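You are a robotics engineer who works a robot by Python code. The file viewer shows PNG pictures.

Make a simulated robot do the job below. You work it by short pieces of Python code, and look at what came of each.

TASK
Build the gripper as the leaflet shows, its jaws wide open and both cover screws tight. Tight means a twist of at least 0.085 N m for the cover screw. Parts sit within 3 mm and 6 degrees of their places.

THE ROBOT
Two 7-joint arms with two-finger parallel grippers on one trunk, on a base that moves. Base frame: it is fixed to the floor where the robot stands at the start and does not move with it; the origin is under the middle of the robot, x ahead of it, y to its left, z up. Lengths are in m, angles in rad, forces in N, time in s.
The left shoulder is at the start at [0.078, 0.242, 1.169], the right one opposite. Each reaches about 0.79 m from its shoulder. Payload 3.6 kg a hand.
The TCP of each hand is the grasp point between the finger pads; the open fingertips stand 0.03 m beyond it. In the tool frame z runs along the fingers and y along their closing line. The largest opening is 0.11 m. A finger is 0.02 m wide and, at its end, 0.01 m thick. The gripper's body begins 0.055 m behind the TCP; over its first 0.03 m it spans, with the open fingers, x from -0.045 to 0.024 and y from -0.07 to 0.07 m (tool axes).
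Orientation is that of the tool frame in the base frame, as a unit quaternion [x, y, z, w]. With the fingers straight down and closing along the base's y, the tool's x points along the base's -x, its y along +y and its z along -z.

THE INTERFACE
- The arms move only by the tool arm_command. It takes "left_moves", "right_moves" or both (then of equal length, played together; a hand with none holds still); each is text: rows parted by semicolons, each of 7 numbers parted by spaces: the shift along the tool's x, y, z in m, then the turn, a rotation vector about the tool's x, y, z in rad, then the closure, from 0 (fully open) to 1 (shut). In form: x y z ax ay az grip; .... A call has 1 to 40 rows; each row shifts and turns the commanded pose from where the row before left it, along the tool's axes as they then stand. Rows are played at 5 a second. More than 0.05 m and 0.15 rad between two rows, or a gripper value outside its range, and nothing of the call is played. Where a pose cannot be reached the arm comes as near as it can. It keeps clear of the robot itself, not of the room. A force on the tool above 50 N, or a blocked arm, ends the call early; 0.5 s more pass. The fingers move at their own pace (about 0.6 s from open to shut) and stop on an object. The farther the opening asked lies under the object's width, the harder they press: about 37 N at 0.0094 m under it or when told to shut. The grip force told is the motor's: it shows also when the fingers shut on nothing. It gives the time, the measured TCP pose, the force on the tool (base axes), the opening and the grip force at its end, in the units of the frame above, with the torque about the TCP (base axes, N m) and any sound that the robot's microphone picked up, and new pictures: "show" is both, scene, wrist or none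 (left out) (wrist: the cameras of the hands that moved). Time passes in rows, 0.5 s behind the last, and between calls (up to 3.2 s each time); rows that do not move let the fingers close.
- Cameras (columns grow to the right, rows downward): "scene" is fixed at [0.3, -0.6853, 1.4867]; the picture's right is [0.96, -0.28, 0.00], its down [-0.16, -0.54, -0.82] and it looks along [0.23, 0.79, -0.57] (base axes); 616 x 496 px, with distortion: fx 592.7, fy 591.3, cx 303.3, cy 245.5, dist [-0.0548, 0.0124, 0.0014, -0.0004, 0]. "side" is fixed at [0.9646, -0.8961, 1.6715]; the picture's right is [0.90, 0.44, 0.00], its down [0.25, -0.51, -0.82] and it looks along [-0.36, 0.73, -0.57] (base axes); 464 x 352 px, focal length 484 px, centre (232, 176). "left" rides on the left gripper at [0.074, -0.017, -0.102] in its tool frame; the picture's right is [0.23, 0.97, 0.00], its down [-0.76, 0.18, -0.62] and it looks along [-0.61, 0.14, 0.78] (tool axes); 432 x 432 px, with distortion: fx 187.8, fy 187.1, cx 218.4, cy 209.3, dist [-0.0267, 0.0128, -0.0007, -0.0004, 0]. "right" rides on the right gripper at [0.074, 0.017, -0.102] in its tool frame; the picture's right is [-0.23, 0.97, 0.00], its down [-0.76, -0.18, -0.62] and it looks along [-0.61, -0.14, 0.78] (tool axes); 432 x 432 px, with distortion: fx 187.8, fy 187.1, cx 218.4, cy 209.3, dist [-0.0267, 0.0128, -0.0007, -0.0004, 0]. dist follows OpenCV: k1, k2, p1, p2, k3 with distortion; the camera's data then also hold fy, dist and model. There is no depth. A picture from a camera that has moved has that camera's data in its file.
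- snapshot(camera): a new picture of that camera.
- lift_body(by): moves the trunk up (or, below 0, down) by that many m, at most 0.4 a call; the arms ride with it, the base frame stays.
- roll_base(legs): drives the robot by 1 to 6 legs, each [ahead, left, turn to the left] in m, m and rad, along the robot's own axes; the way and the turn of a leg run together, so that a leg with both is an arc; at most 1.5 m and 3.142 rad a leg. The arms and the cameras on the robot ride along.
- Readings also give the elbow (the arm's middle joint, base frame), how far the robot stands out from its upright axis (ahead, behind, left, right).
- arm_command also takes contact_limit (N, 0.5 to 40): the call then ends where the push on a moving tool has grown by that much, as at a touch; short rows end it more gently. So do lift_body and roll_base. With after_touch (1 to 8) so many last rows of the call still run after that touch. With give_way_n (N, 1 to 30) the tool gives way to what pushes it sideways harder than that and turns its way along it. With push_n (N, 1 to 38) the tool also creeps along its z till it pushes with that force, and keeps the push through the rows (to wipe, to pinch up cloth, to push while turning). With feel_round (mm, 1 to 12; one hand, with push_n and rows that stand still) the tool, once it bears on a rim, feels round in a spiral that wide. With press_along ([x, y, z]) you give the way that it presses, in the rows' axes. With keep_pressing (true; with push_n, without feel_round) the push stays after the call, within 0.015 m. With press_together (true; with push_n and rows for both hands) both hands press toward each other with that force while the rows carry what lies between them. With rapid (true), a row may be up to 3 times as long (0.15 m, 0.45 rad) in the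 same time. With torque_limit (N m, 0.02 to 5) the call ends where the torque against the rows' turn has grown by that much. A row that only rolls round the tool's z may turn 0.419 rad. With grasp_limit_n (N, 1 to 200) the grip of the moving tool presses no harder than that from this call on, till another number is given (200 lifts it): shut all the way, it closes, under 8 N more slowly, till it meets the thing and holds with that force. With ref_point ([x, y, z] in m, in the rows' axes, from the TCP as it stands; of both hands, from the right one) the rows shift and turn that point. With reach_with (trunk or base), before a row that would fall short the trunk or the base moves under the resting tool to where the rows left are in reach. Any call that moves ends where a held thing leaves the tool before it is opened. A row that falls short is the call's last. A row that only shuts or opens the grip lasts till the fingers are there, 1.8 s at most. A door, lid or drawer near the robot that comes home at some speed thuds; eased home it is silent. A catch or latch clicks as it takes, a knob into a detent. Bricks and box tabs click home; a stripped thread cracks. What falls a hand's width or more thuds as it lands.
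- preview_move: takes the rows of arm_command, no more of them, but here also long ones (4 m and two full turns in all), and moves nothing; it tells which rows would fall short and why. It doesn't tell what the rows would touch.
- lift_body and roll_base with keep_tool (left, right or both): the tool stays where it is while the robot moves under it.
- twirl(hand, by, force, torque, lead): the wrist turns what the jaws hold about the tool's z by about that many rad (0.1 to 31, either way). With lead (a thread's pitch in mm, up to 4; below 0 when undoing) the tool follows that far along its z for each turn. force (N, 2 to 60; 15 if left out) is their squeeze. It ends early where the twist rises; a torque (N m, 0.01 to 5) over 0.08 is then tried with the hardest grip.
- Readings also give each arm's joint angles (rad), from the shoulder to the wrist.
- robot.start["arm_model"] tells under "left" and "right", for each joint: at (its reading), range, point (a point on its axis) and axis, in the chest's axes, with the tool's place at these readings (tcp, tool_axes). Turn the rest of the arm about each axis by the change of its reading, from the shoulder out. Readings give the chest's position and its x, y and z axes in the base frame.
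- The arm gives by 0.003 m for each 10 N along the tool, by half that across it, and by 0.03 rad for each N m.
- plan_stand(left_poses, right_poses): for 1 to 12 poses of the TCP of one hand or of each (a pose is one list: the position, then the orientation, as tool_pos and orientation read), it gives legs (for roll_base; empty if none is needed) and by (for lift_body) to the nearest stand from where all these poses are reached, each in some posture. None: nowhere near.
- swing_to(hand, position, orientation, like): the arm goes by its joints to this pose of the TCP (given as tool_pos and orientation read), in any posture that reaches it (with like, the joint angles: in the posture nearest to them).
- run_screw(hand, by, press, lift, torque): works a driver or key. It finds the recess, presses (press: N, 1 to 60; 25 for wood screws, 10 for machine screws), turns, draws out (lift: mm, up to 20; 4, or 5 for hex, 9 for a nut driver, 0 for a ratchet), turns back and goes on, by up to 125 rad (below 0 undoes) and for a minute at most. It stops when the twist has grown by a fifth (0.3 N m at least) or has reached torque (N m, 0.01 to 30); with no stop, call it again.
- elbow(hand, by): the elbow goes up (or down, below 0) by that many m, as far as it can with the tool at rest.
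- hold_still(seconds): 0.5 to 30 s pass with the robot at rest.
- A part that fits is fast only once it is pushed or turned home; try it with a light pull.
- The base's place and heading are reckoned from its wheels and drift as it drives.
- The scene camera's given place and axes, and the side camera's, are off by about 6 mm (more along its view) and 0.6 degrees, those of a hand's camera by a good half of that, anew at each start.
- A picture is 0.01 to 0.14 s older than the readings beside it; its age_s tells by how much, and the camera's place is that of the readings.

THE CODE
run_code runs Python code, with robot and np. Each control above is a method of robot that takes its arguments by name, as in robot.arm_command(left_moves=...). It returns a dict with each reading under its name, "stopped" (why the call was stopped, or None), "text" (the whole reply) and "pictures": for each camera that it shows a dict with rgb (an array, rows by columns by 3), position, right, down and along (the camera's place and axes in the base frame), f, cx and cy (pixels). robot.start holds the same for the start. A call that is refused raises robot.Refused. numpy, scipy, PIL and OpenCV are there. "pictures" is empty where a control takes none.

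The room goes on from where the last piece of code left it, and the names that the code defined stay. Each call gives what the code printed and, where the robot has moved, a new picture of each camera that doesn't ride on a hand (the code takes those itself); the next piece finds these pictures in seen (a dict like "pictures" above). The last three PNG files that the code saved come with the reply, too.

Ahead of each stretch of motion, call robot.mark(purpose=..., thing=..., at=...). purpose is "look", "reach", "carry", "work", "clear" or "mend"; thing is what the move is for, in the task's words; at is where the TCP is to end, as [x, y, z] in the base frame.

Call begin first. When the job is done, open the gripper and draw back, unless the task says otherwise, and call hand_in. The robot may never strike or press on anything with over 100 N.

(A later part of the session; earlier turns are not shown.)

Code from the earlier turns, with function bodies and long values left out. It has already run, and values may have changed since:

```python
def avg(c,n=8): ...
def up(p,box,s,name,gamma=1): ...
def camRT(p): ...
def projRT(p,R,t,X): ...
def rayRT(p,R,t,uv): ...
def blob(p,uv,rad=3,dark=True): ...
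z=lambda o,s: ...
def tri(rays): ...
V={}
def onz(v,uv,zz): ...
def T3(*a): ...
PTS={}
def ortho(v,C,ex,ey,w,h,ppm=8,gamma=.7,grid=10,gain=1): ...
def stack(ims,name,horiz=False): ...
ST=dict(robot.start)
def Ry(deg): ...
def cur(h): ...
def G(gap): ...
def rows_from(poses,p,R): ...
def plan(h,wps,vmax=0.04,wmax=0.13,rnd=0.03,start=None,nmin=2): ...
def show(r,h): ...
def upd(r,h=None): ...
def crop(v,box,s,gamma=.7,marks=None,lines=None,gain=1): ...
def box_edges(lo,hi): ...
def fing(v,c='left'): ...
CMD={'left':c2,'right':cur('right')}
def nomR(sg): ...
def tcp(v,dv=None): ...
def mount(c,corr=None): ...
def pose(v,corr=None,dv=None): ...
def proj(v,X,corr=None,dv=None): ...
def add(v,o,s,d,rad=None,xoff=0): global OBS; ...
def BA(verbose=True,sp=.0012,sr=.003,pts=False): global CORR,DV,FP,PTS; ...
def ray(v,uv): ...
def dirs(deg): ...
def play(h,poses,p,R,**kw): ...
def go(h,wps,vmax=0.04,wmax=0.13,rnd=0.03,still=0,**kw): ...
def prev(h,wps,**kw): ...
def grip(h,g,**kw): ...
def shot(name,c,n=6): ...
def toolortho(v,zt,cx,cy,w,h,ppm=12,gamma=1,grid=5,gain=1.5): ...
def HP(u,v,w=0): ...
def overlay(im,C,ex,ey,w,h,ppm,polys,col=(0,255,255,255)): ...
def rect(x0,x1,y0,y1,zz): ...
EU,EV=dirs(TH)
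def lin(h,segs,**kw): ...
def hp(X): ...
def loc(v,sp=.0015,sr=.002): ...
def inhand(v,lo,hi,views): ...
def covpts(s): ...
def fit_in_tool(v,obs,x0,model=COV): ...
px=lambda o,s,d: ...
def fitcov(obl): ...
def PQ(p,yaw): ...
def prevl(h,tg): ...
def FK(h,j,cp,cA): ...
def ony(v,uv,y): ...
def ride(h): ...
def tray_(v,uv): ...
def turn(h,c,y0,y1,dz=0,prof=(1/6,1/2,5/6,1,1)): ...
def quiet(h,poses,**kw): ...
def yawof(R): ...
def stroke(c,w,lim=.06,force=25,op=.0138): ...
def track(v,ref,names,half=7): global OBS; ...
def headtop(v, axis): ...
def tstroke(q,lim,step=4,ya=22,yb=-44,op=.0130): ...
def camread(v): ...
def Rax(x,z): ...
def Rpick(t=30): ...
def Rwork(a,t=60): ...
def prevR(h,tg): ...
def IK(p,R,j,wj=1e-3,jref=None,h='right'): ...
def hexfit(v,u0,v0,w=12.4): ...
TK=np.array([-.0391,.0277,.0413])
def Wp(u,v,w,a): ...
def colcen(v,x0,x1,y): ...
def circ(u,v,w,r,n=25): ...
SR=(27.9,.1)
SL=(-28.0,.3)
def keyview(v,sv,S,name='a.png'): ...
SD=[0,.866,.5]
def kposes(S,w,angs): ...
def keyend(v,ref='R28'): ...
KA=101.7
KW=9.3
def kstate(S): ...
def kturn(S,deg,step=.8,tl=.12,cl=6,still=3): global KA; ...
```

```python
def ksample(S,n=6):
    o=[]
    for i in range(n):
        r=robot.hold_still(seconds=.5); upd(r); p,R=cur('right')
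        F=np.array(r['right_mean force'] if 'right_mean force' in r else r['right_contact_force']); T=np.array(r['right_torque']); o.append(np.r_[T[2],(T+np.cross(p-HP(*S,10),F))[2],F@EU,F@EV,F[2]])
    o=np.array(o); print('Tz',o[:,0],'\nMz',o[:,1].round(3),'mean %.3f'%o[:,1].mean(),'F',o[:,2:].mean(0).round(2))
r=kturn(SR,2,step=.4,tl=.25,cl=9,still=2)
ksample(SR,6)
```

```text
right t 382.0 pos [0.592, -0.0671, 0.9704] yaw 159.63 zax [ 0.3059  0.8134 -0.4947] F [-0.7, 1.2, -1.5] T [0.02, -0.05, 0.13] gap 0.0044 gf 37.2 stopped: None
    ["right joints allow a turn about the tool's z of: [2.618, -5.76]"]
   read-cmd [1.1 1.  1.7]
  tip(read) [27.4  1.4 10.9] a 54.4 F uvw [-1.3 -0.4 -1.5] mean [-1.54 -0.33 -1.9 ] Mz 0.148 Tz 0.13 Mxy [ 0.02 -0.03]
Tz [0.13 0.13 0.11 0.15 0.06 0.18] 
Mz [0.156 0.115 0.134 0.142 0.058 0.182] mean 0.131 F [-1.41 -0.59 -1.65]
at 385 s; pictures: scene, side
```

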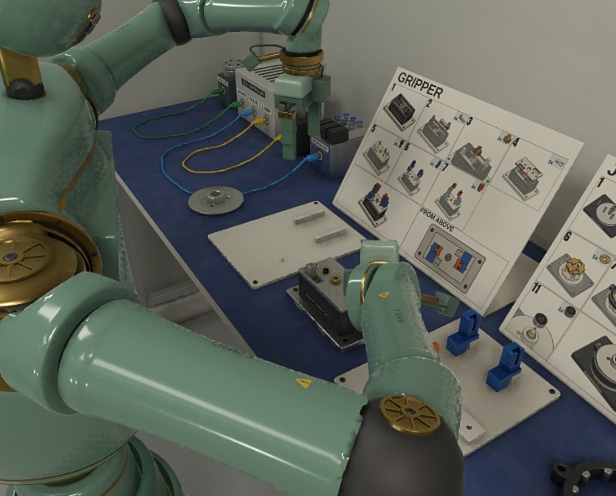

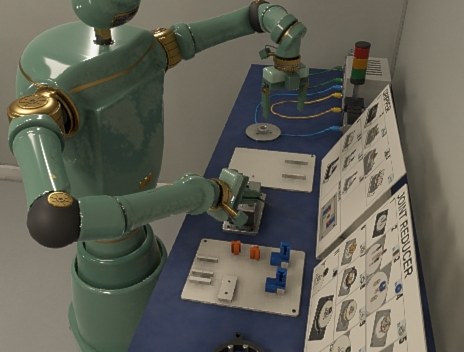

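```python
r=kturn(SR,1.5,step=.3,tl=.1,cl=6,still=2)
ksample(SR,4)
shot('R38','right',12)
stack([crop('R37',(180,90,330,250),4,gamma=.8,gain=1.2),crop('R38',(180,90,330,250),4,gamma=.8,gain=1.2)],'a.png',True)
print(ST['right_elbow'],ST['right_joint angles'])
```

```text
right t 386.6 pos [0.5905, -0.0679, 0.9705] yaw 157.80 zax [ 0.3329  0.8023 -0.4955] F [0.4, 1.7, -1.8] T [-0.06, -0.15, 0.07] gap 0.0044 gf 37.3 stopped: None
    ["right joints allow a turn about the tool's z of: [2.618, -5.585]"]
   read-cmd [0.5 1.  1.8]
  tip(read) [27.3  1.1 10.9] a 52.5 F uvw [-1.5  0.8 -1.8] mean [-0.52  1.09 -1.67] Mz 0.124 Tz 0.07 Mxy [-0.04 -0.06]
Tz [0.05 0.   0.03 0.01] 
Mz [0.084 0.059 0.098 0.053] mean 0.074 F [ 0.18  1.35 -1.21]
[0.4192, -0.4793, 1.1324] [1.588, 0.817, -1.772, 2.061, -2.189, 0.361, 1.796]
at 389 s; pictures: scene, side, a.png
```

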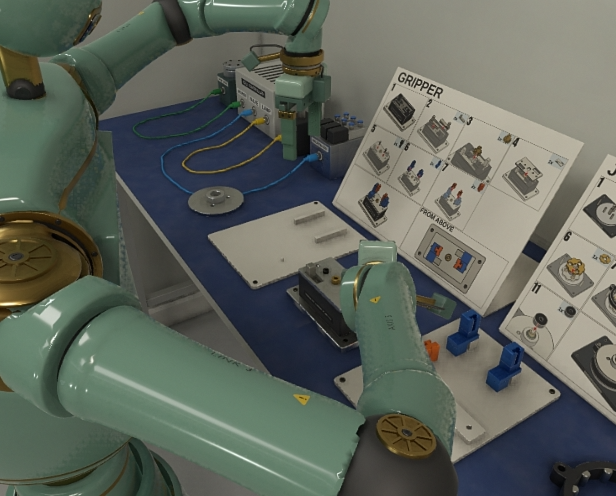

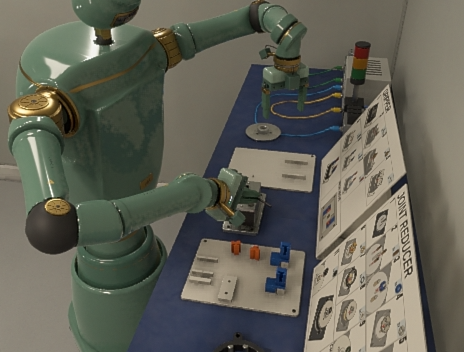

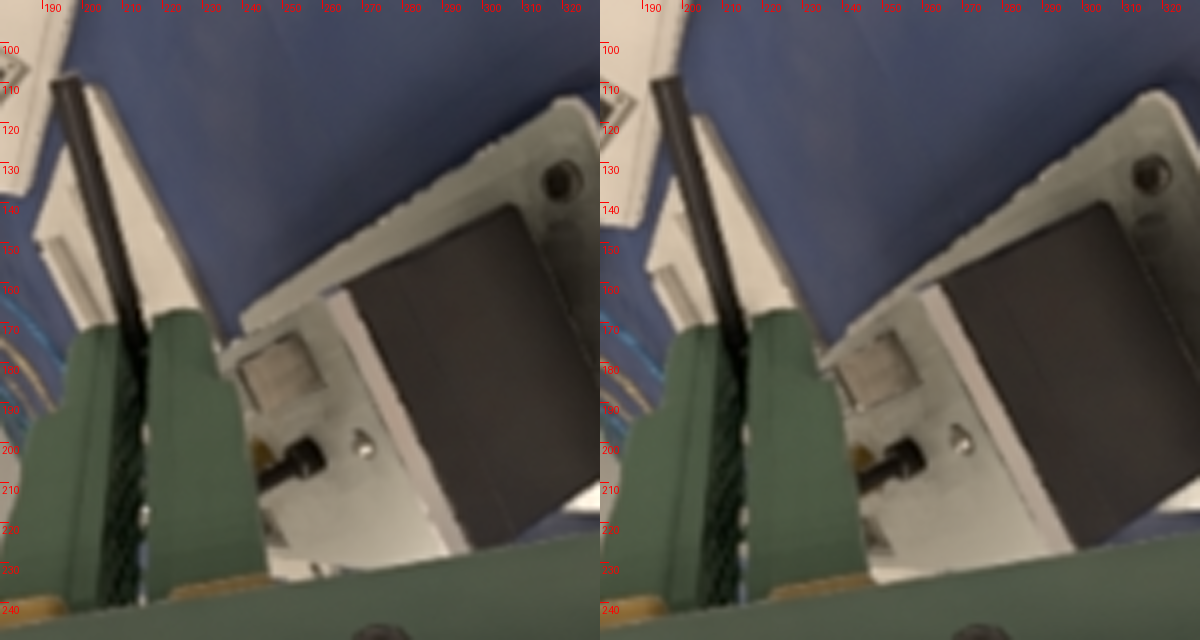

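```python
r=kturn(SR,3.2,step=.4,tl=.17,cl=7,still=2)
ksample(SR,4)
print(ST['right_elbow'],ST['right_joint angles'])
```

```text
right t 391.6 pos [0.5887, -0.0701, 0.9696] yaw 154.51 zax [ 0.3776  0.7844 -0.4921] F [2.2, -0.1, -0.9] T [-0.06, -0.18, 0.09] gap 0.0044 gf 36.5 stopped: None
    ["right joints allow a turn about the tool's z of: [2.443, -5.585]"]
   read-cmd [0.8 0.3 0.9]
  tip(read) [27.8  1.2 10.2] a 49.3 F uvw [ 0.7  2.1 -0.9] mean [ 0.95  1.87 -0.86] Mz 0.153 Tz 0.09 Mxy [-0.01 -0.07]
Tz [0.07 0.07 0.07 0.06] 
Mz [0.147 0.127 0.131 0.108] mean 0.128 F [ 0.44  1.61 -1.77]
[0.4115, -0.4827, 1.1174] [1.499, 0.833, -1.676, 2.096, -2.36, 0.452, 1.904]
at 394 s; pictures: scene, side
```

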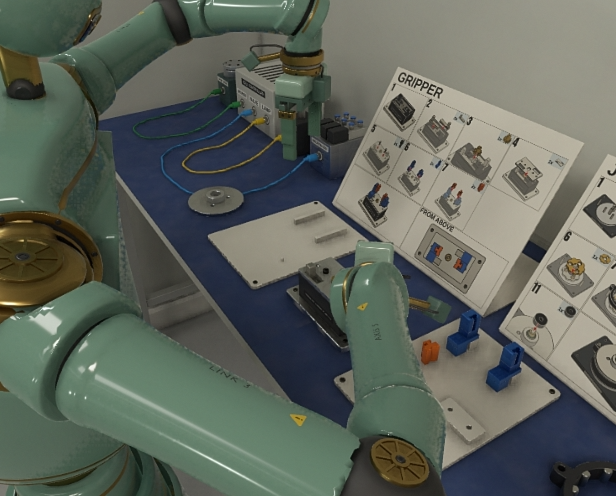

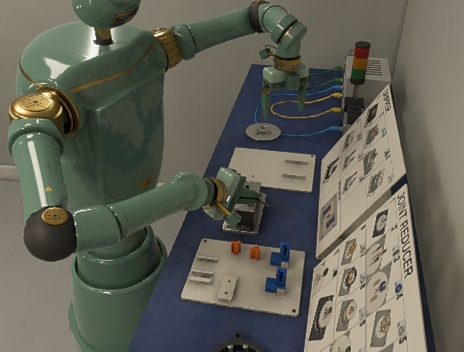

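```python
r=kturn(SR,4,step=.5,tl=.12,cl=6,still=2)
ksample(SR,3)
print(ST['right_elbow'],ST['right_joint angles'])
shot('R39','right',12)
stack([crop(v,(180,95,290,225),5,gamma=.8,gain=1.2) for v in('R35','R39')],'a.png',True)
```

```text
right t 396.2 pos [0.5866, -0.0714, 0.9689] yaw 150.74 zax [ 0.4295  0.7578 -0.4913] F [1.7, 1.0, -2.2] T [-0.07, -0.19, 0.07] gap 0.0044 gf 37.0 stopped: None
    ["right joints allow a turn about the tool's z of: [2.269, -5.585]"]
   read-cmd [1.3 0.7 0.2]
  tip(read) [27.6  1.7  9.4] a 45.5 F uvw [-0.5  1.9 -2.2] mean [-0.1   1.49 -2.22] Mz 0.135 Tz 0.07 Mxy [-0.01 -0.07]
Tz [0.06 0.11 0.02] 
Mz [0.149 0.202 0.112] mean 0.154 F [-0.47  1.98 -1.96]
[0.4056, -0.4873, 1.0976] [1.414, 0.84, -1.588, 2.142, -2.538, 0.565, 2.009]
at 398 s; pictures: scene, side, a.png
```

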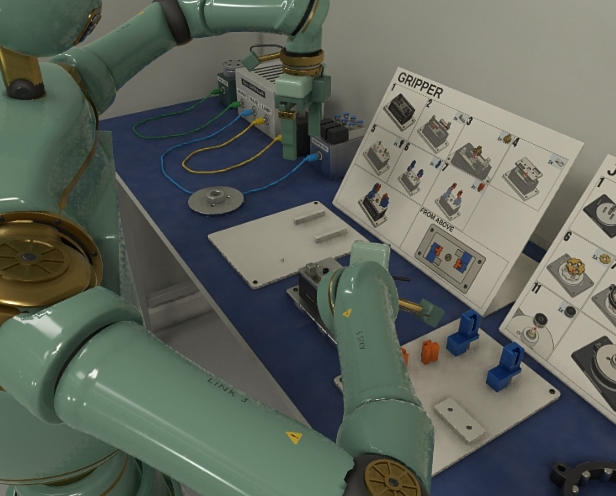

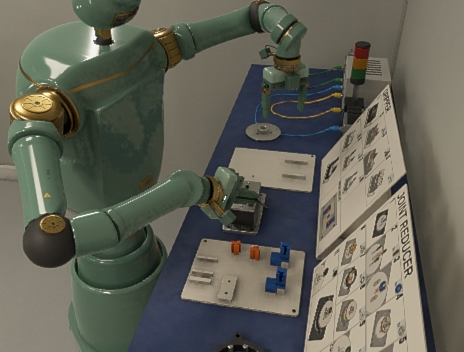

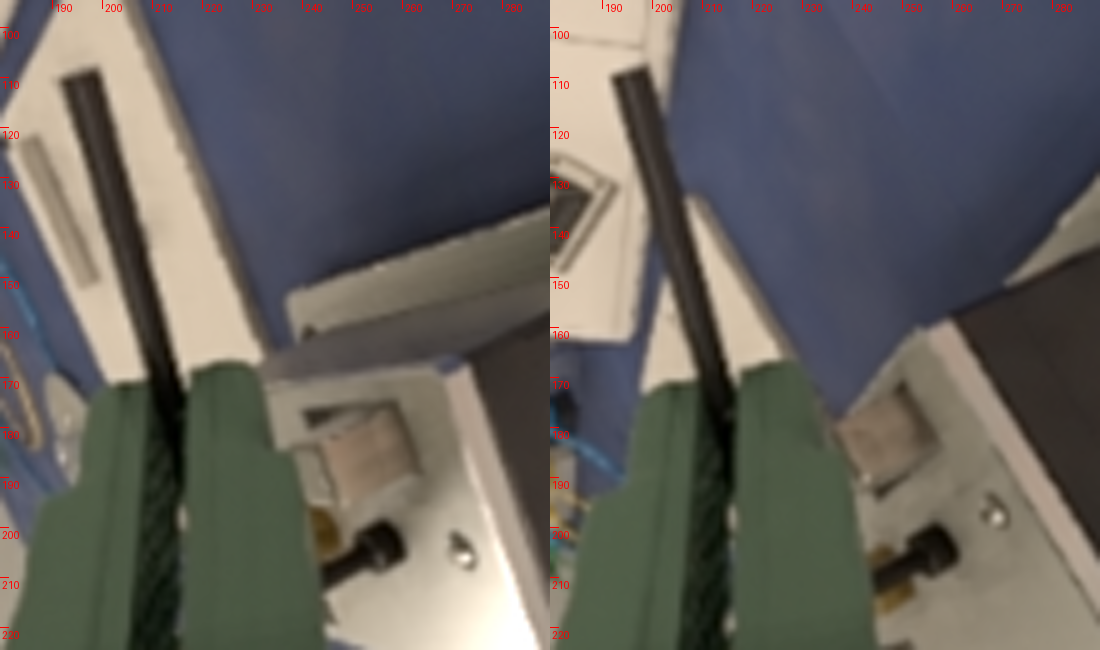

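```python
robot.mark(purpose='clear',thing='cover screw',at=Wp(*SR,18,KA+1.5)[0].tolist())
a=KA+1.5
r=lin('right',[(*Wp(*SR,KW,a),2),(*Wp(*SR,KW+4.5,a),3),(*Wp(*SR,KW+8,a),1)],contact_limit=7)
print(r['stopped'])
if not r['stopped']:
    robot.mark(purpose='carry',thing='hex key',at=Wp(*SL,12,114)[0].tolist())
    n=18; poses=[]
    for i in range(1,n+1):
        s=(1-np.cos(np.pi*i/n))/2; w=KW+8+(17.5-KW-8)*s+11*np.sin(np.pi*min(1,i/n))**.7
        poses.append((*Wp(SR[0]+(SL[0]-SR[0])*s,SR[1]+(SL[1]-SR[1])*s,w,a+(114-a)*s),1.))
    for w in(16.7,16.1,15.6,15.2,15,15): poses.append((*Wp(*SL,w,114),1.))
    r=play('right',poses,*CMD['right']); kstate(SL); KA=114
    shot('R40','right',20); shot('sc37','scene',20)
    crop('R40',(120,40,420,280),3.6,gamma=.8,gain=1.2,marks=[proj('R40',PTS[n])[0] for n in('Bnl','Bfl','Bfr','Bnr','D1','D5','Hub')]).save('b.png')
    keyview('R40','sc37',SL)
```

```text
right t 399.4 pos [0.5853, -0.0691, 0.9773] yaw 151.88 zax [ 0.4097  0.7671 -0.4936] F [-0.3, -1.0, -0.5] T [0.05, -0.01, 0.02] gap 0.0044 gf 37.4 stopped: None
    ["right joints allow a turn about the tool's z of: [2.443, -5.585]"]
   read-cmd [-1.   2.4  0.6]
None
right t 404.3 pos [0.5917, 0.0292, 0.9764] yaw -140.81 zax [-0.5426  0.6742 -0.501 ] F [0.3, -0.3, -1.2] T [0.0, 0.01, 0.02] gap 0.0044 gf 37.0 stopped: None
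    ["right joints allow a turn about the tool's z of: [4.014, -2.443]"]
   read-cmd [-0.5  1.2  2. ]
  tip(read) [-29.3   0.6  16.6] a 113.8 F uvw [ 0.4  0.2 -1.2] mean [ 0.37  0.21 -1.2 ] Mz 0.004 Tz 0.02 Mxy [0.   0.08]
tip by model [-28.    0.3  15. ]
at 404 s; pictures: scene, side, b.png, a.png
```

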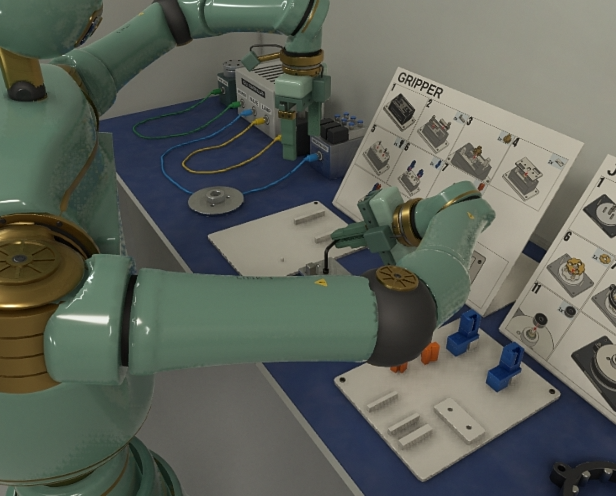

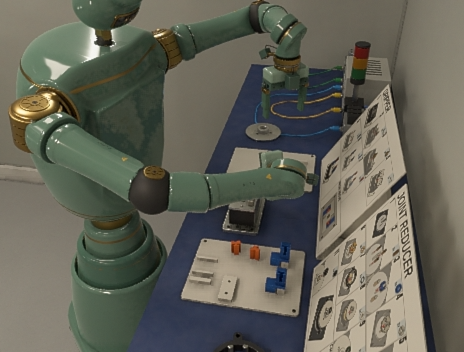

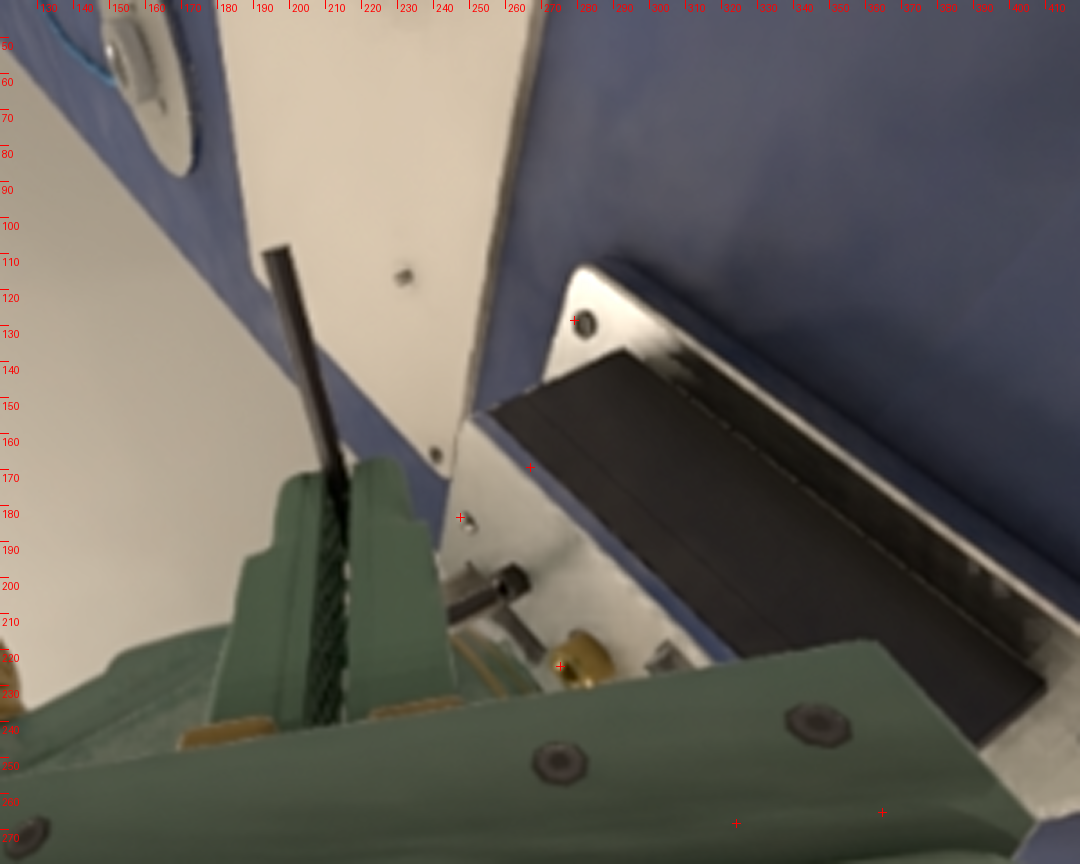

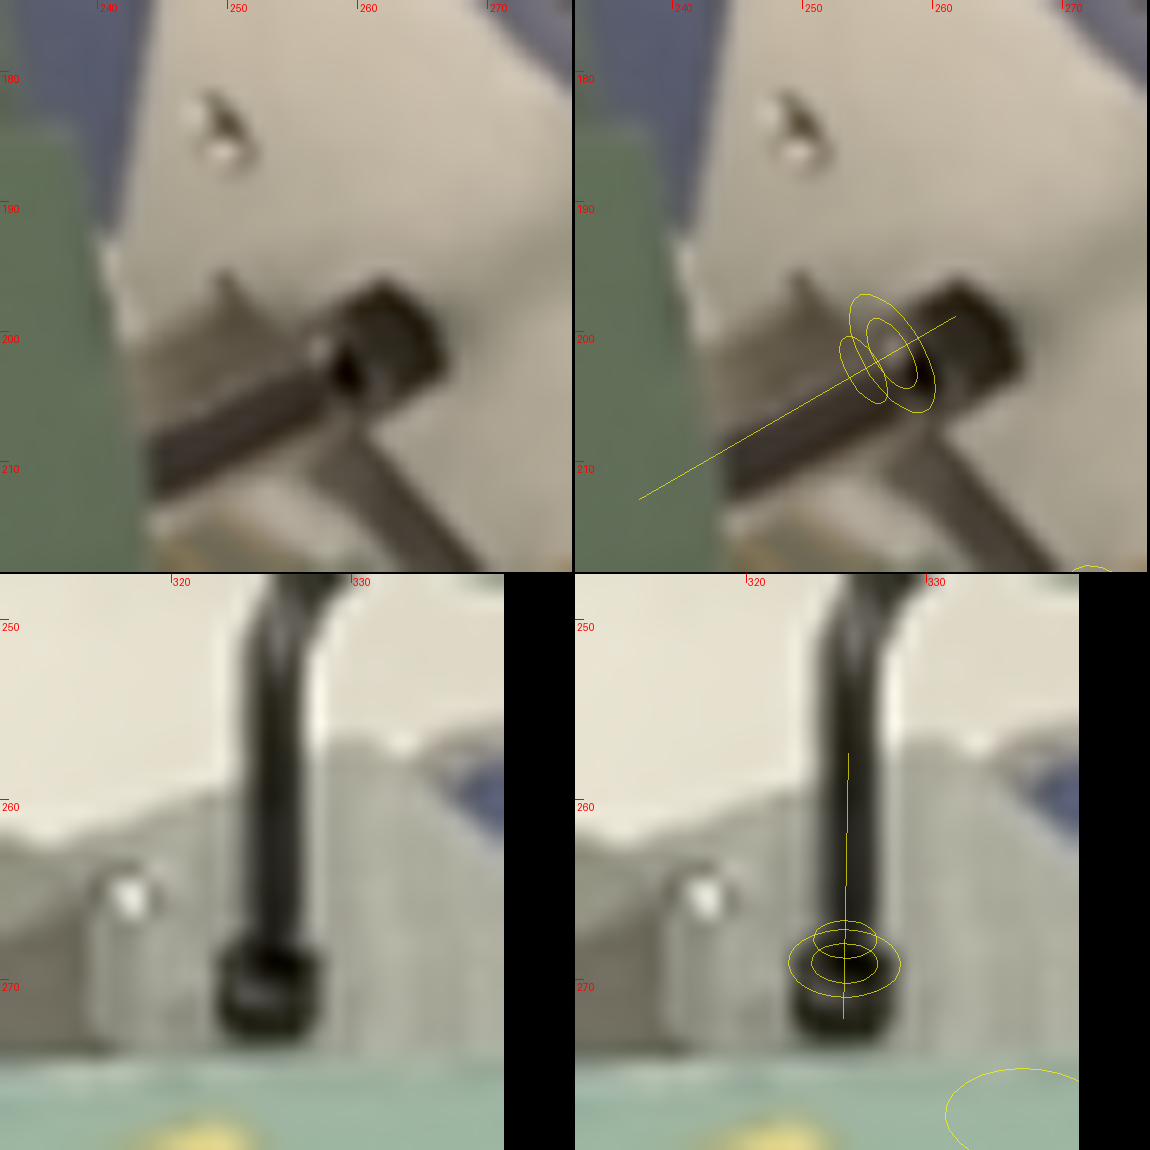

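```python
TK0=TK.copy(); TK=np.array([-.0391,.0283,.0403])
CMD['right']=Wp(-27.8,.4,15.8,114)
robot.mark(purpose='work',thing='cover screw',at=Wp(*SL,9.3,114)[0].tolist())
r=lin('right',[(*Wp(*SL,13.8,114),3),(*Wp(*SL,9.3,114),9)],contact_limit=2.5); kstate(SL)
shot('R41','right',12); shot('sc38','scene',12); V['R41']['cmd']=Wp(*SL,12.3,114); keyview('R41','sc38',SL)
```

```text
right t 406.8 pos [0.5914, 0.0298, 0.972] yaw -140.82 zax [-0.5449  0.6743 -0.4983] F [-1.4, 0.3, 1.0] T [-0.01, 0.02, -0.03] gap 0.0044 gf 36.8 stopped: stopped in row 10 (right hand): the force on the tool changed by as much as was asked; the commanded pose now lies on the row's line, as far along as the tool got
    ["right joints allow a turn about the tool's z of: [4.014, -2.443]", "stopped in row 10 (right hand): the force on the tool changed by as much as was asked; the commanded pose now lies on the row's line, as far along as the tool got"]
   read-cmd [-0.   0.9  3.3]
  tip(read) [-29.    0.8  12.4] a 113.9 F uvw [-0.7 -1.3  1. ] mean [-0.65 -1.27  1.  ] Mz -0.004 Tz -0.03 Mxy [-0.01 -0.09]
tip by model [-28.    0.3  12.3]
at 407 s; pictures: scene, side, a.png
```

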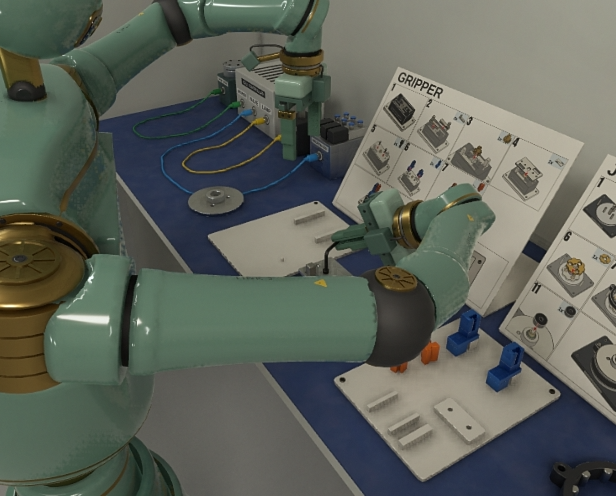

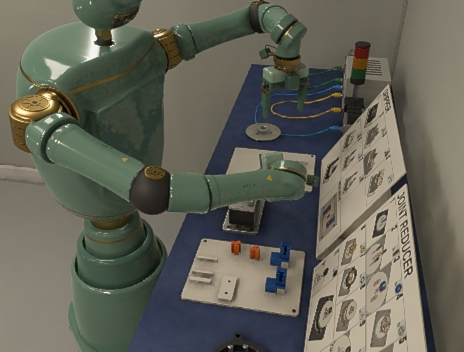

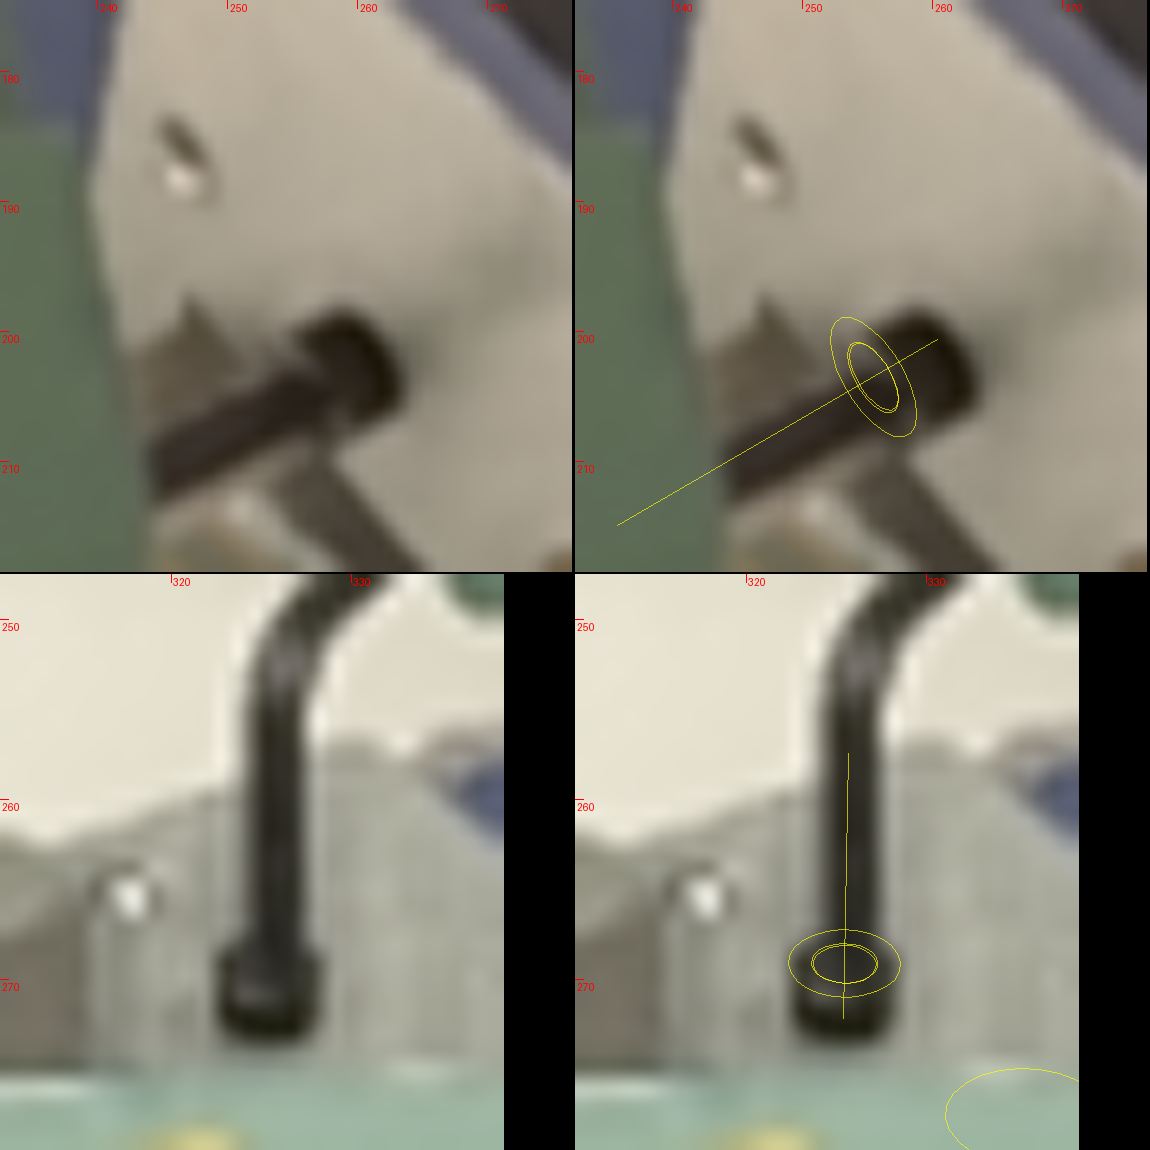

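```python
CMD['right']=Wp(SL[0]+.2,SL[1]+.35,12,114)
poses=kposes(SL,12,[114,114]+list(114-1.2*np.arange(1,21)))
r=play('right',poses,*CMD['right'],push_n=3,press_along=SD,torque_limit=.1,contact_limit=6)
KA,M=kstate(SL)
shot('R42','right',12); shot('sc39','scene',12); V['R42']['cmd']=Wp(*SL,9.3,KA); keyview('R42','sc39',SL)
```

```text
right t 410.9 pos [0.5927, 0.0169, 0.9688] yaw -157.53 zax [-0.3287  0.8029 -0.4974] F [-0.5, -0.5, 0.9] T [-0.04, 0.07, 0.0] gap 0.0044 gf 36.9 stopped: stopped in row 18 (right hand): the torque grew by the amount asked; the commanded pose is now the measured one
    ["right joints allow a turn about the tool's z of: [3.84, -2.967]", 'stopped in row 18 (right hand): the torque grew by the amount asked; the commanded pose is now the measured one']
   read-cmd [ 1.6  6.4 -2.6]
  tip(read) [-28.7   1.4   9.2] a 97.3 F uvw [ 0.4 -0.6  0.9] mean [ 0.35 -0.61  0.9 ] Mz -0.024 Tz 0.0 Mxy [-0.02  0.01]
tip by model [-28.    0.3   9.3]
at 411 s; pictures: scene, side, a.png
```

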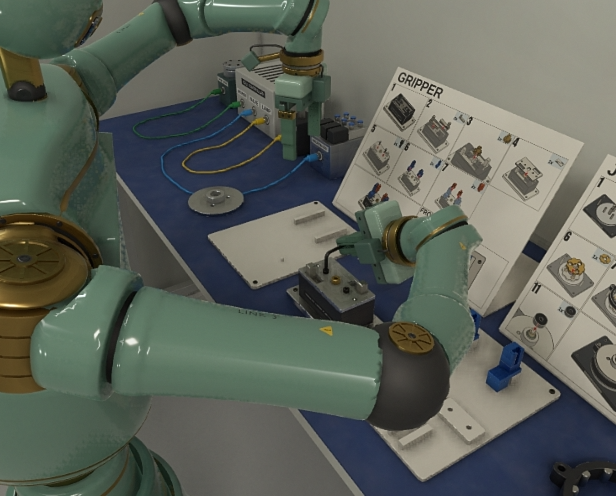

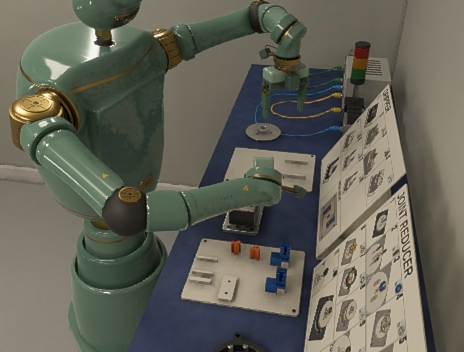

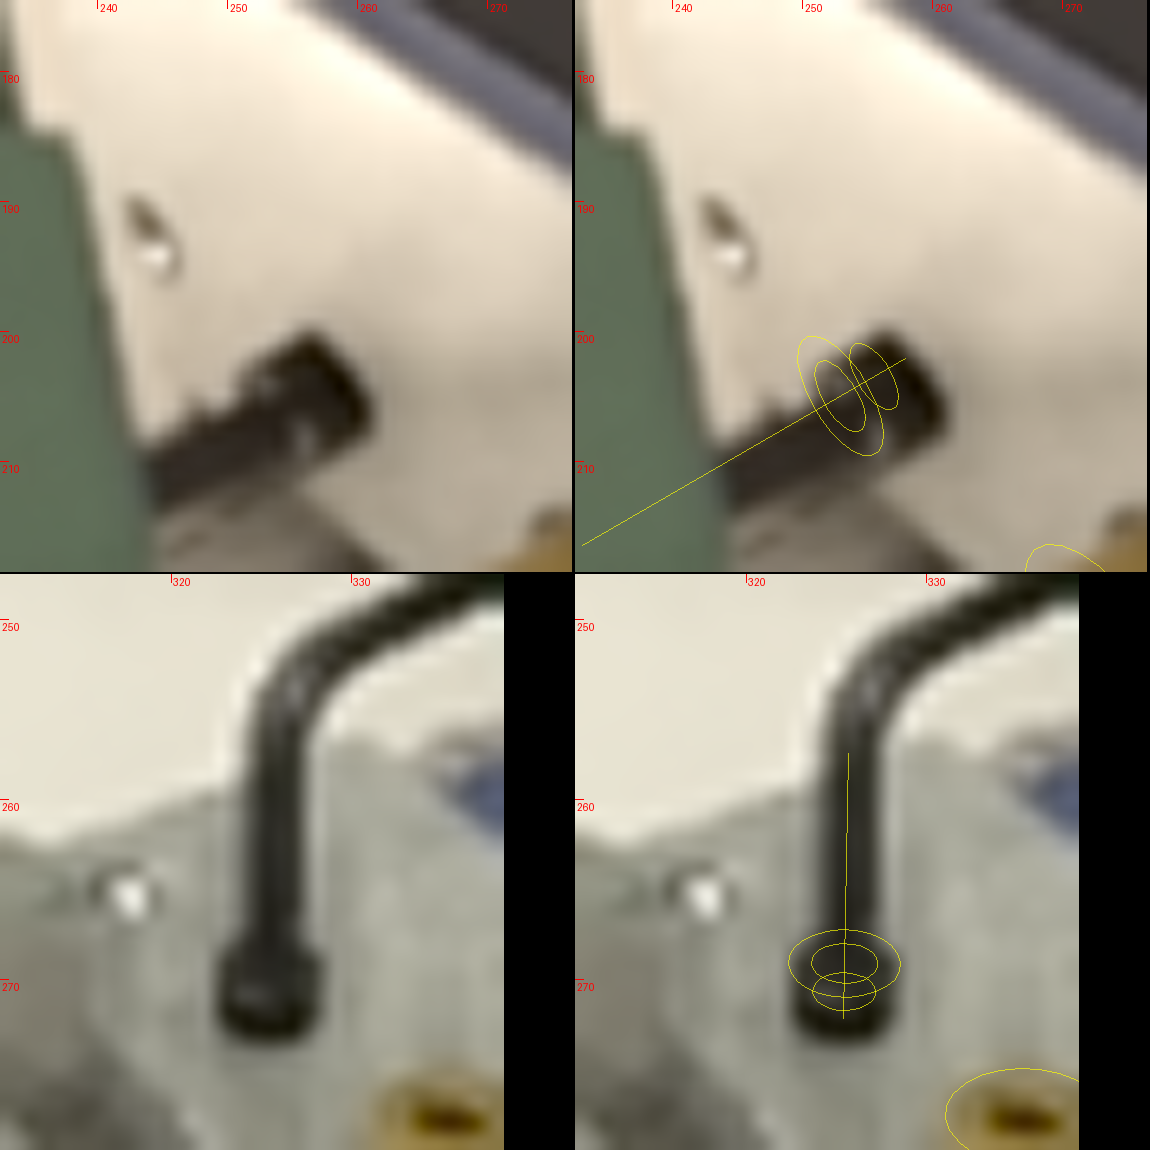

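```python
TK=np.array([-.0391,.0287,.0397]); KW=9.3
CMD['right']=Wp(*SL,KW,KA)
r=kturn(SL,6,step=.6,tl=.17,cl=7,still=2)
ksample(SL,2)
```

```text
right t 414.4 pos [0.5914, 0.0131, 0.9688] yaw -163.66 zax [-0.2382  0.8343 -0.4973] F [1.3, -0.3, 2.2] T [0.0, -0.02, 0.09] gap 0.0044 gf 36.7 stopped: None
    ["right joints allow a turn about the tool's z of: [3.84, -3.142]"]
   read-cmd [0.3 1.  0.1]
  tip(read) [-29.    1.3   9. ] a 90.9 F uvw [0.6 1.2 2.2] mean [1.15 0.05 1.68] Mz 0.045 Tz 0.09 Mxy [ 0.04 -0.08]
Tz [0.02 0.05] 
Mz [-0.011  0.029] mean 0.009 F [1.29 1.41 1.91]
at 415 s; pictures: scene, side
```

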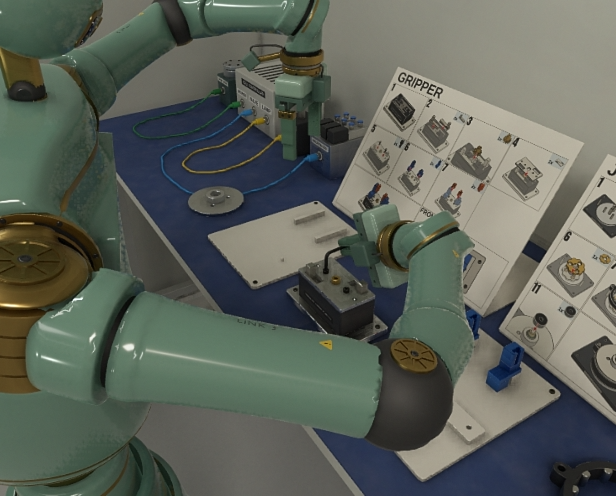

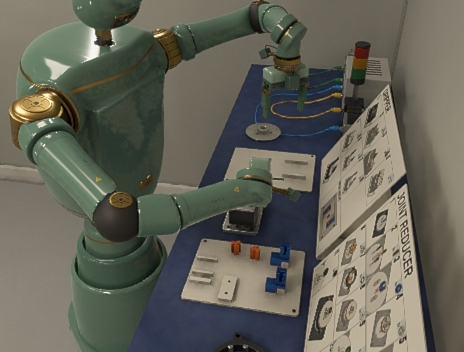

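```python
CMD['right']=Wp(SL[0]-.45,SL[1]-.3,KW-.1,KA)
r=kturn(SL,24,step=1.0,tl=.15,cl=8,still=3)
ksample(SL,2); print(ST['right_elbow'],ST['right_joint angles'])
shot('R43','right',12); shot('sc40','scene',12); V['R43']['cmd']=Wp(*SL,9.3,KA); keyview('R43','sc40',SL)
```

```text
right t 417.1 pos [0.5901, 0.0098, 0.9688] yaw -167.47 zax [-0.1854  0.8492 -0.4945] F [-1.6, -1.0, 0.0] T [0.0, 0.07, 0.09] gap 0.0044 gf 37.2 stopped: stopped in row 5 (right hand): the torque grew by the amount asked; the commanded pose is now the measured one
    ["right joints allow a turn about the tool's z of: [3.84, -3.142]", 'stopped in row 5 (right hand): the torque grew by the amount asked; the commanded pose is now the measured one']
   read-cmd [ 6.1 14.5  0.1]
  tip(read) [-28.8   0.4   9.2] a 87.3 F uvw [ 0.6 -1.8  0. ] mean [ 0.55 -1.8   0.  ] Mz 0.031 Tz 0.09 Mxy [ 0.04 -0.  ]
Tz [0.05 0.01] 
Mz [ 0.029 -0.041] mean -0.006 F [ 0.47 -0.86  0.47]
[0.4694, -0.3936, 1.0997] [1.489, 0.485, -1.567, 1.569, -1.1, 0.894, 0.182]
tip by model [-28.    0.3   9.3]
at 418 s; pictures: scene, side, a.png
```

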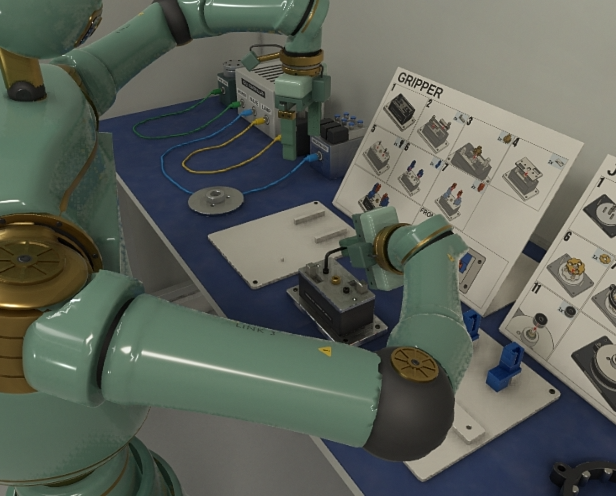

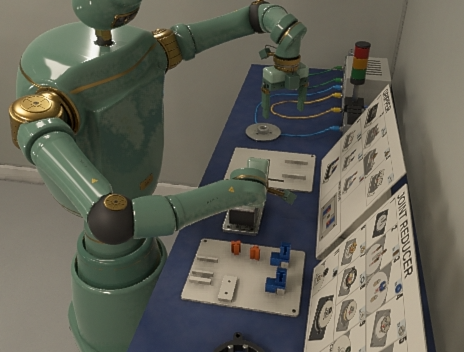

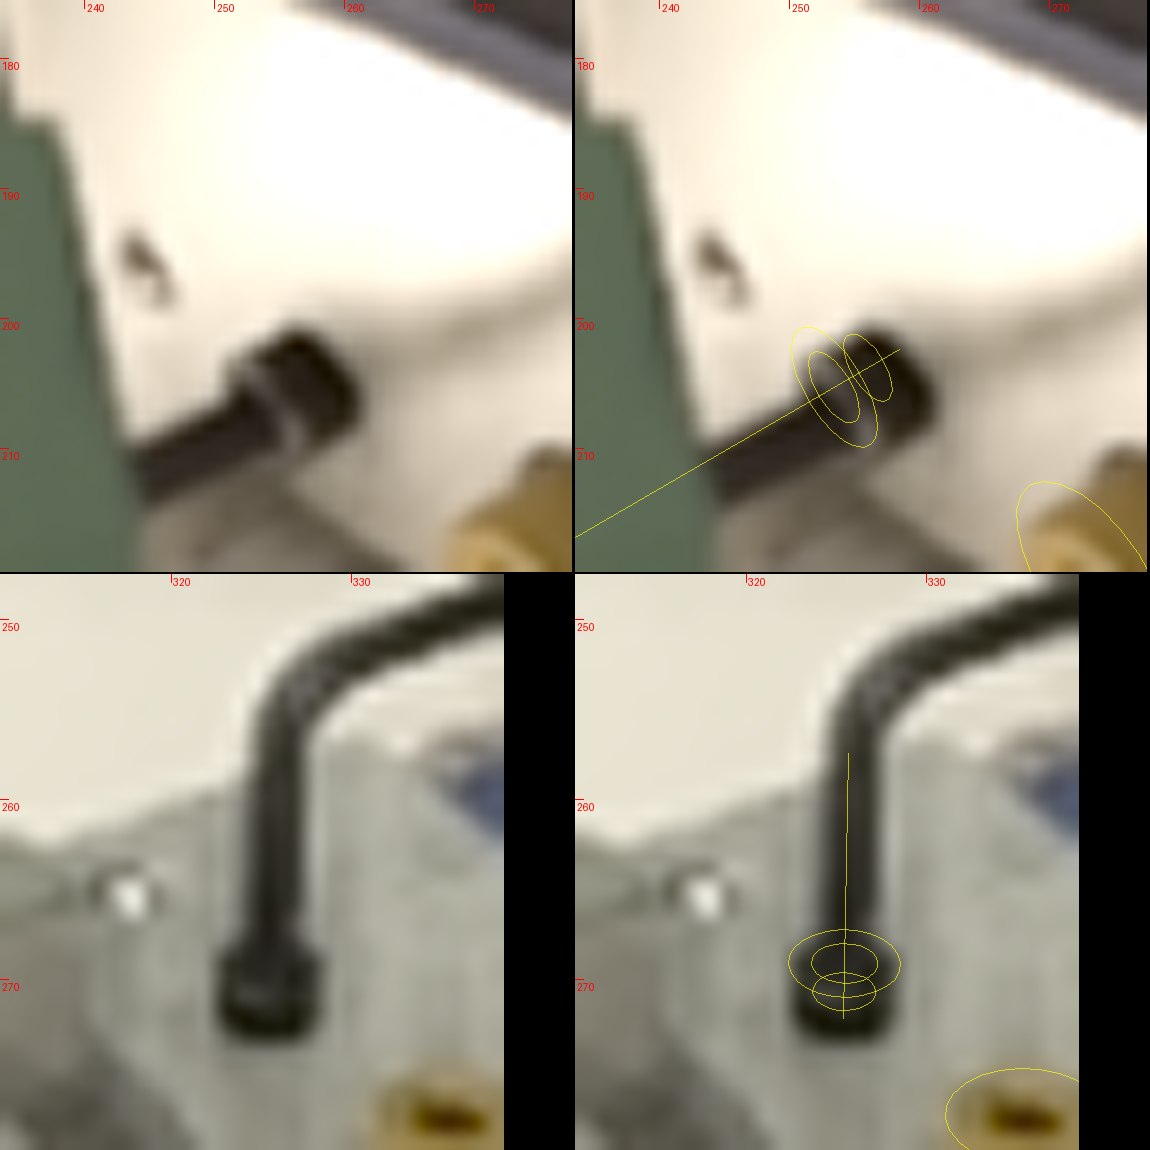

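```python
TK=np.array([-.0391,.0289,.0393]); CMD['right']=Wp(*SL,KW,KA)
r=kturn(SL,2.5,step=.35,tl=.25,cl=8,still=2)
ksample(SL,3)
```

```text
right t 420.3 pos [0.5895, 0.0087, 0.9697] yaw -169.86 zax [-0.1478  0.8549 -0.4972] F [1.4, -1.7, -2.1] T [-0.07, -0.17, 0.11] gap 0.0044 gf 37.0 stopped: None
    ["right joints allow a turn about the tool's z of: [3.84, -3.316]"]
   read-cmd [-0.3  0.9  1. ]
  tip(read) [-28.9   0.5  10. ] a 84.8 F uvw [ 2.   0.9 -2.1] mean [ 1.57  1.31 -1.87] Mz 0.081 Tz 0.11 Mxy [ 0.   -0.02]
Tz [0.05 0.08 0.09] 
Mz [0.022 0.047 0.035] mean 0.035 F [ 1.69  1.11 -1.78]
at 422 s; pictures: scene, side
```

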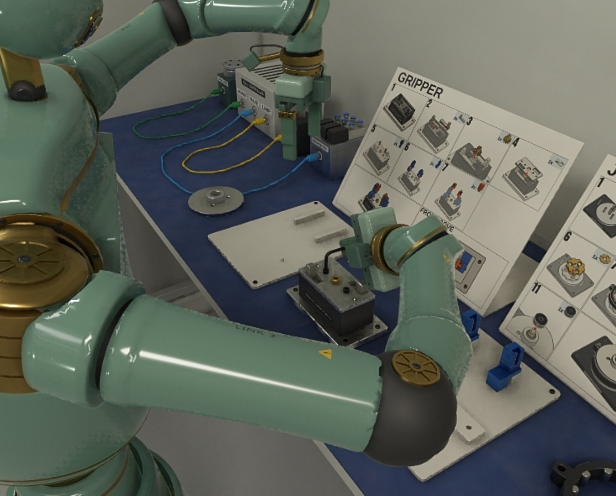

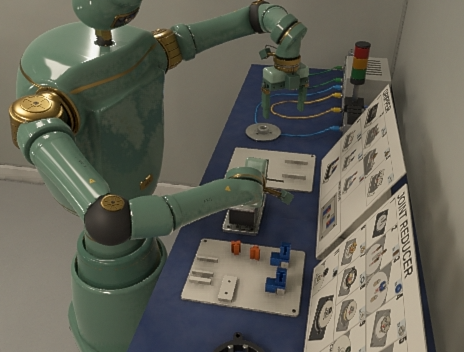

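```python
CMD['right']=Wp(SL[0]-.6,SL[1]-.2,KW+.3,KA)
r=kturn(SL,18,step=.9,tl=.25,cl=9,still=2)
ksample(SL,2); print(ST['right_elbow'],ST['right_joint angles'])
```

```text
right t 426.4 pos [0.5847, -0.0031, 0.9694] yaw 171.84 zax [ 0.1282  0.8606 -0.4929] F [1.9, 1.1, 2.0] T [0.05, -0.08, 0.05] gap 0.0044 gf 36.8 stopped: None
    ["right joints allow a turn about the tool's z of: [4.363, -4.014]"]
   read-cmd [0.8 1.5 0.7]
  tip(read) [-29.3   2.    9.8] a 66.5 F uvw [-0.6  2.1  2. ] mean [-0.52  1.5   2.04] Mz 0.113 Tz 0.05 Mxy [-0.04 -0.1 ]
Tz [-0.03 -0.04] 
Mz [0.05  0.061] mean 0.055 F [-0.28  2.53  2.32]
[0.4602, -0.4273, 1.1459] [1.667, 0.602, -1.841, 1.881, -1.395, 0.305, 1.038]
at 427 s; pictures: scene, side
```

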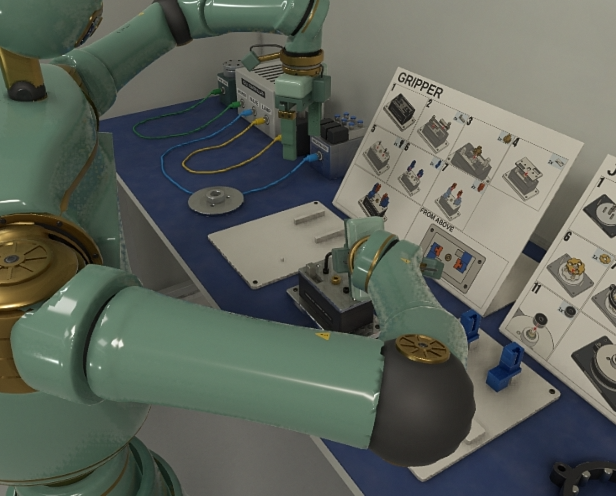

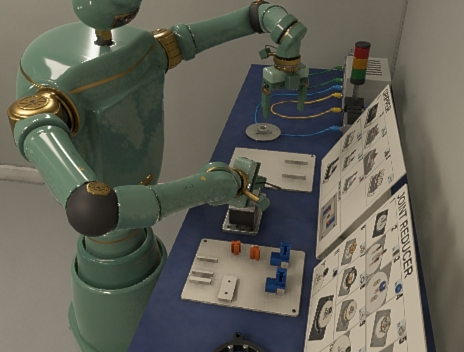

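```python
CMD['right']=Wp(SL[0],SL[1]-.3,KW-.1,KA)
r=kturn(SL,18,step=.6,tl=.27,cl=10,still=2)
ksample(SL,3); print(ST['right_elbow'],ST['right_joint angles'])
shot('R44','right',12)
stack([crop(v,(180,95,290,225),5,gamma=.8,gain=1.2) for v in('R43','R44')],'a.png',True)
```

```text
right t 435.2 pos [0.5758, -0.0128, 0.9685] yaw 153.93 zax [ 0.3857  0.7787 -0.4947] F [1.5, 3.1, -2.4] T [-0.08, -0.25, 0.08] gap 0.0044 gf 37.1 stopped: None
    ["right joints allow a turn about the tool's z of: [2.269, -5.585]"]
   read-cmd [ 1.4  1.6 -0.2]
  tip(read) [-29.1   2.4   8.9] a 48.6 F uvw [-2.6  2.3 -2.4] mean [-2.21  2.04 -2.1 ] Mz 0.200 Tz 0.08 Mxy [-0.13 -0.13]
Tz [ 0.    0.04 -0.02] 
Mz [0.115 0.125 0.076] mean 0.105 F [-1.57  1.77 -2.5 ]
[0.4345, -0.4454, 1.0848] [1.41, 0.67, -1.581, 2.101, -2.616, 0.649, 2.051]
at 437 s; pictures: scene, side, a.png
```

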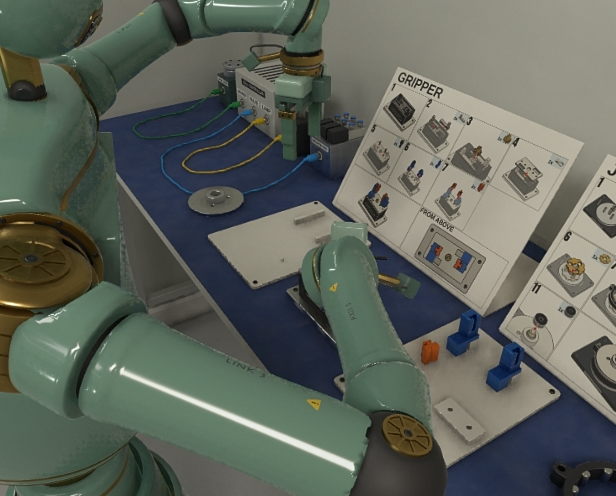

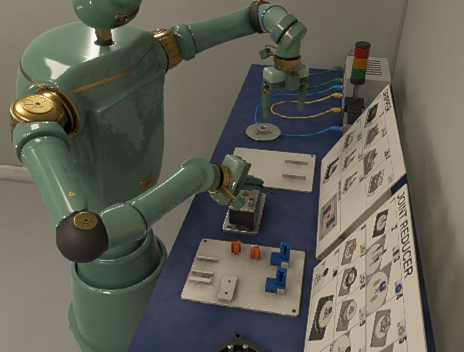

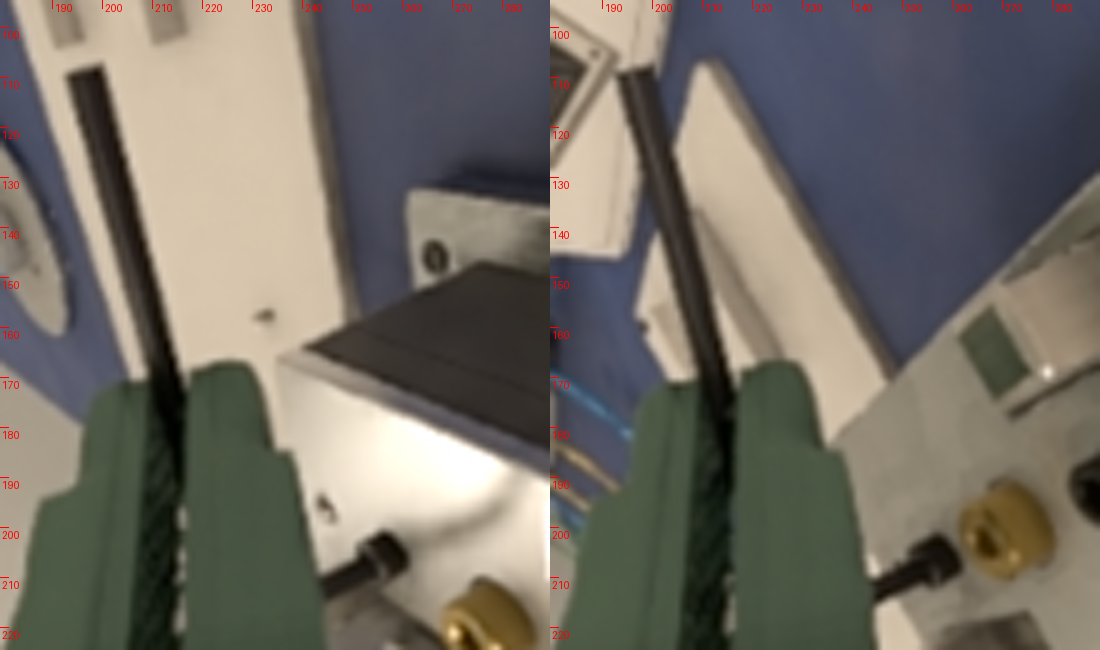

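```python
prevR('right',[Wp(*SL,KW,a) for a in(46,44,42,40)])
CMD['right']=Wp(SL[0],SL[1],KW+.2,KA)
r=kturn(SL,4.2,step=.6,tl=.15,cl=6,still=2)
ksample(SL,3); print(ST['right_elbow'],ST['right_joint angles'])
```

```text
every row is in reach
right t 439.3 pos [0.5732, -0.0156, 0.9691] yaw 149.79 zax [ 0.4416  0.7494 -0.4933] F [3.5, 0.5, 0.1] T [-0.04, -0.21, 0.05] gap 0.0044 gf 36.9 stopped: None
    ["right joints allow a turn about the tool's z of: [1.92, -5.411]"]
   read-cmd [1.4 0.7 0.4]
  tip(read) [-28.2   2.2   9.5] a 44.5 F uvw [0.4 3.5 0.1] mean [-0.17  3.26  0.62] Mz 0.187 Tz 0.05 Mxy [-0.11 -0.09]
Tz [-0.06 -0.04 -0.07] 
Mz [0.066 0.087 0.037] mean 0.063 F [0.25 2.99 0.38]
[0.4342, -0.4422, 1.074] [1.353, 0.667, -1.531, 2.145, -2.768, 0.768, 2.121]
at 441 s; pictures: scene, side
```

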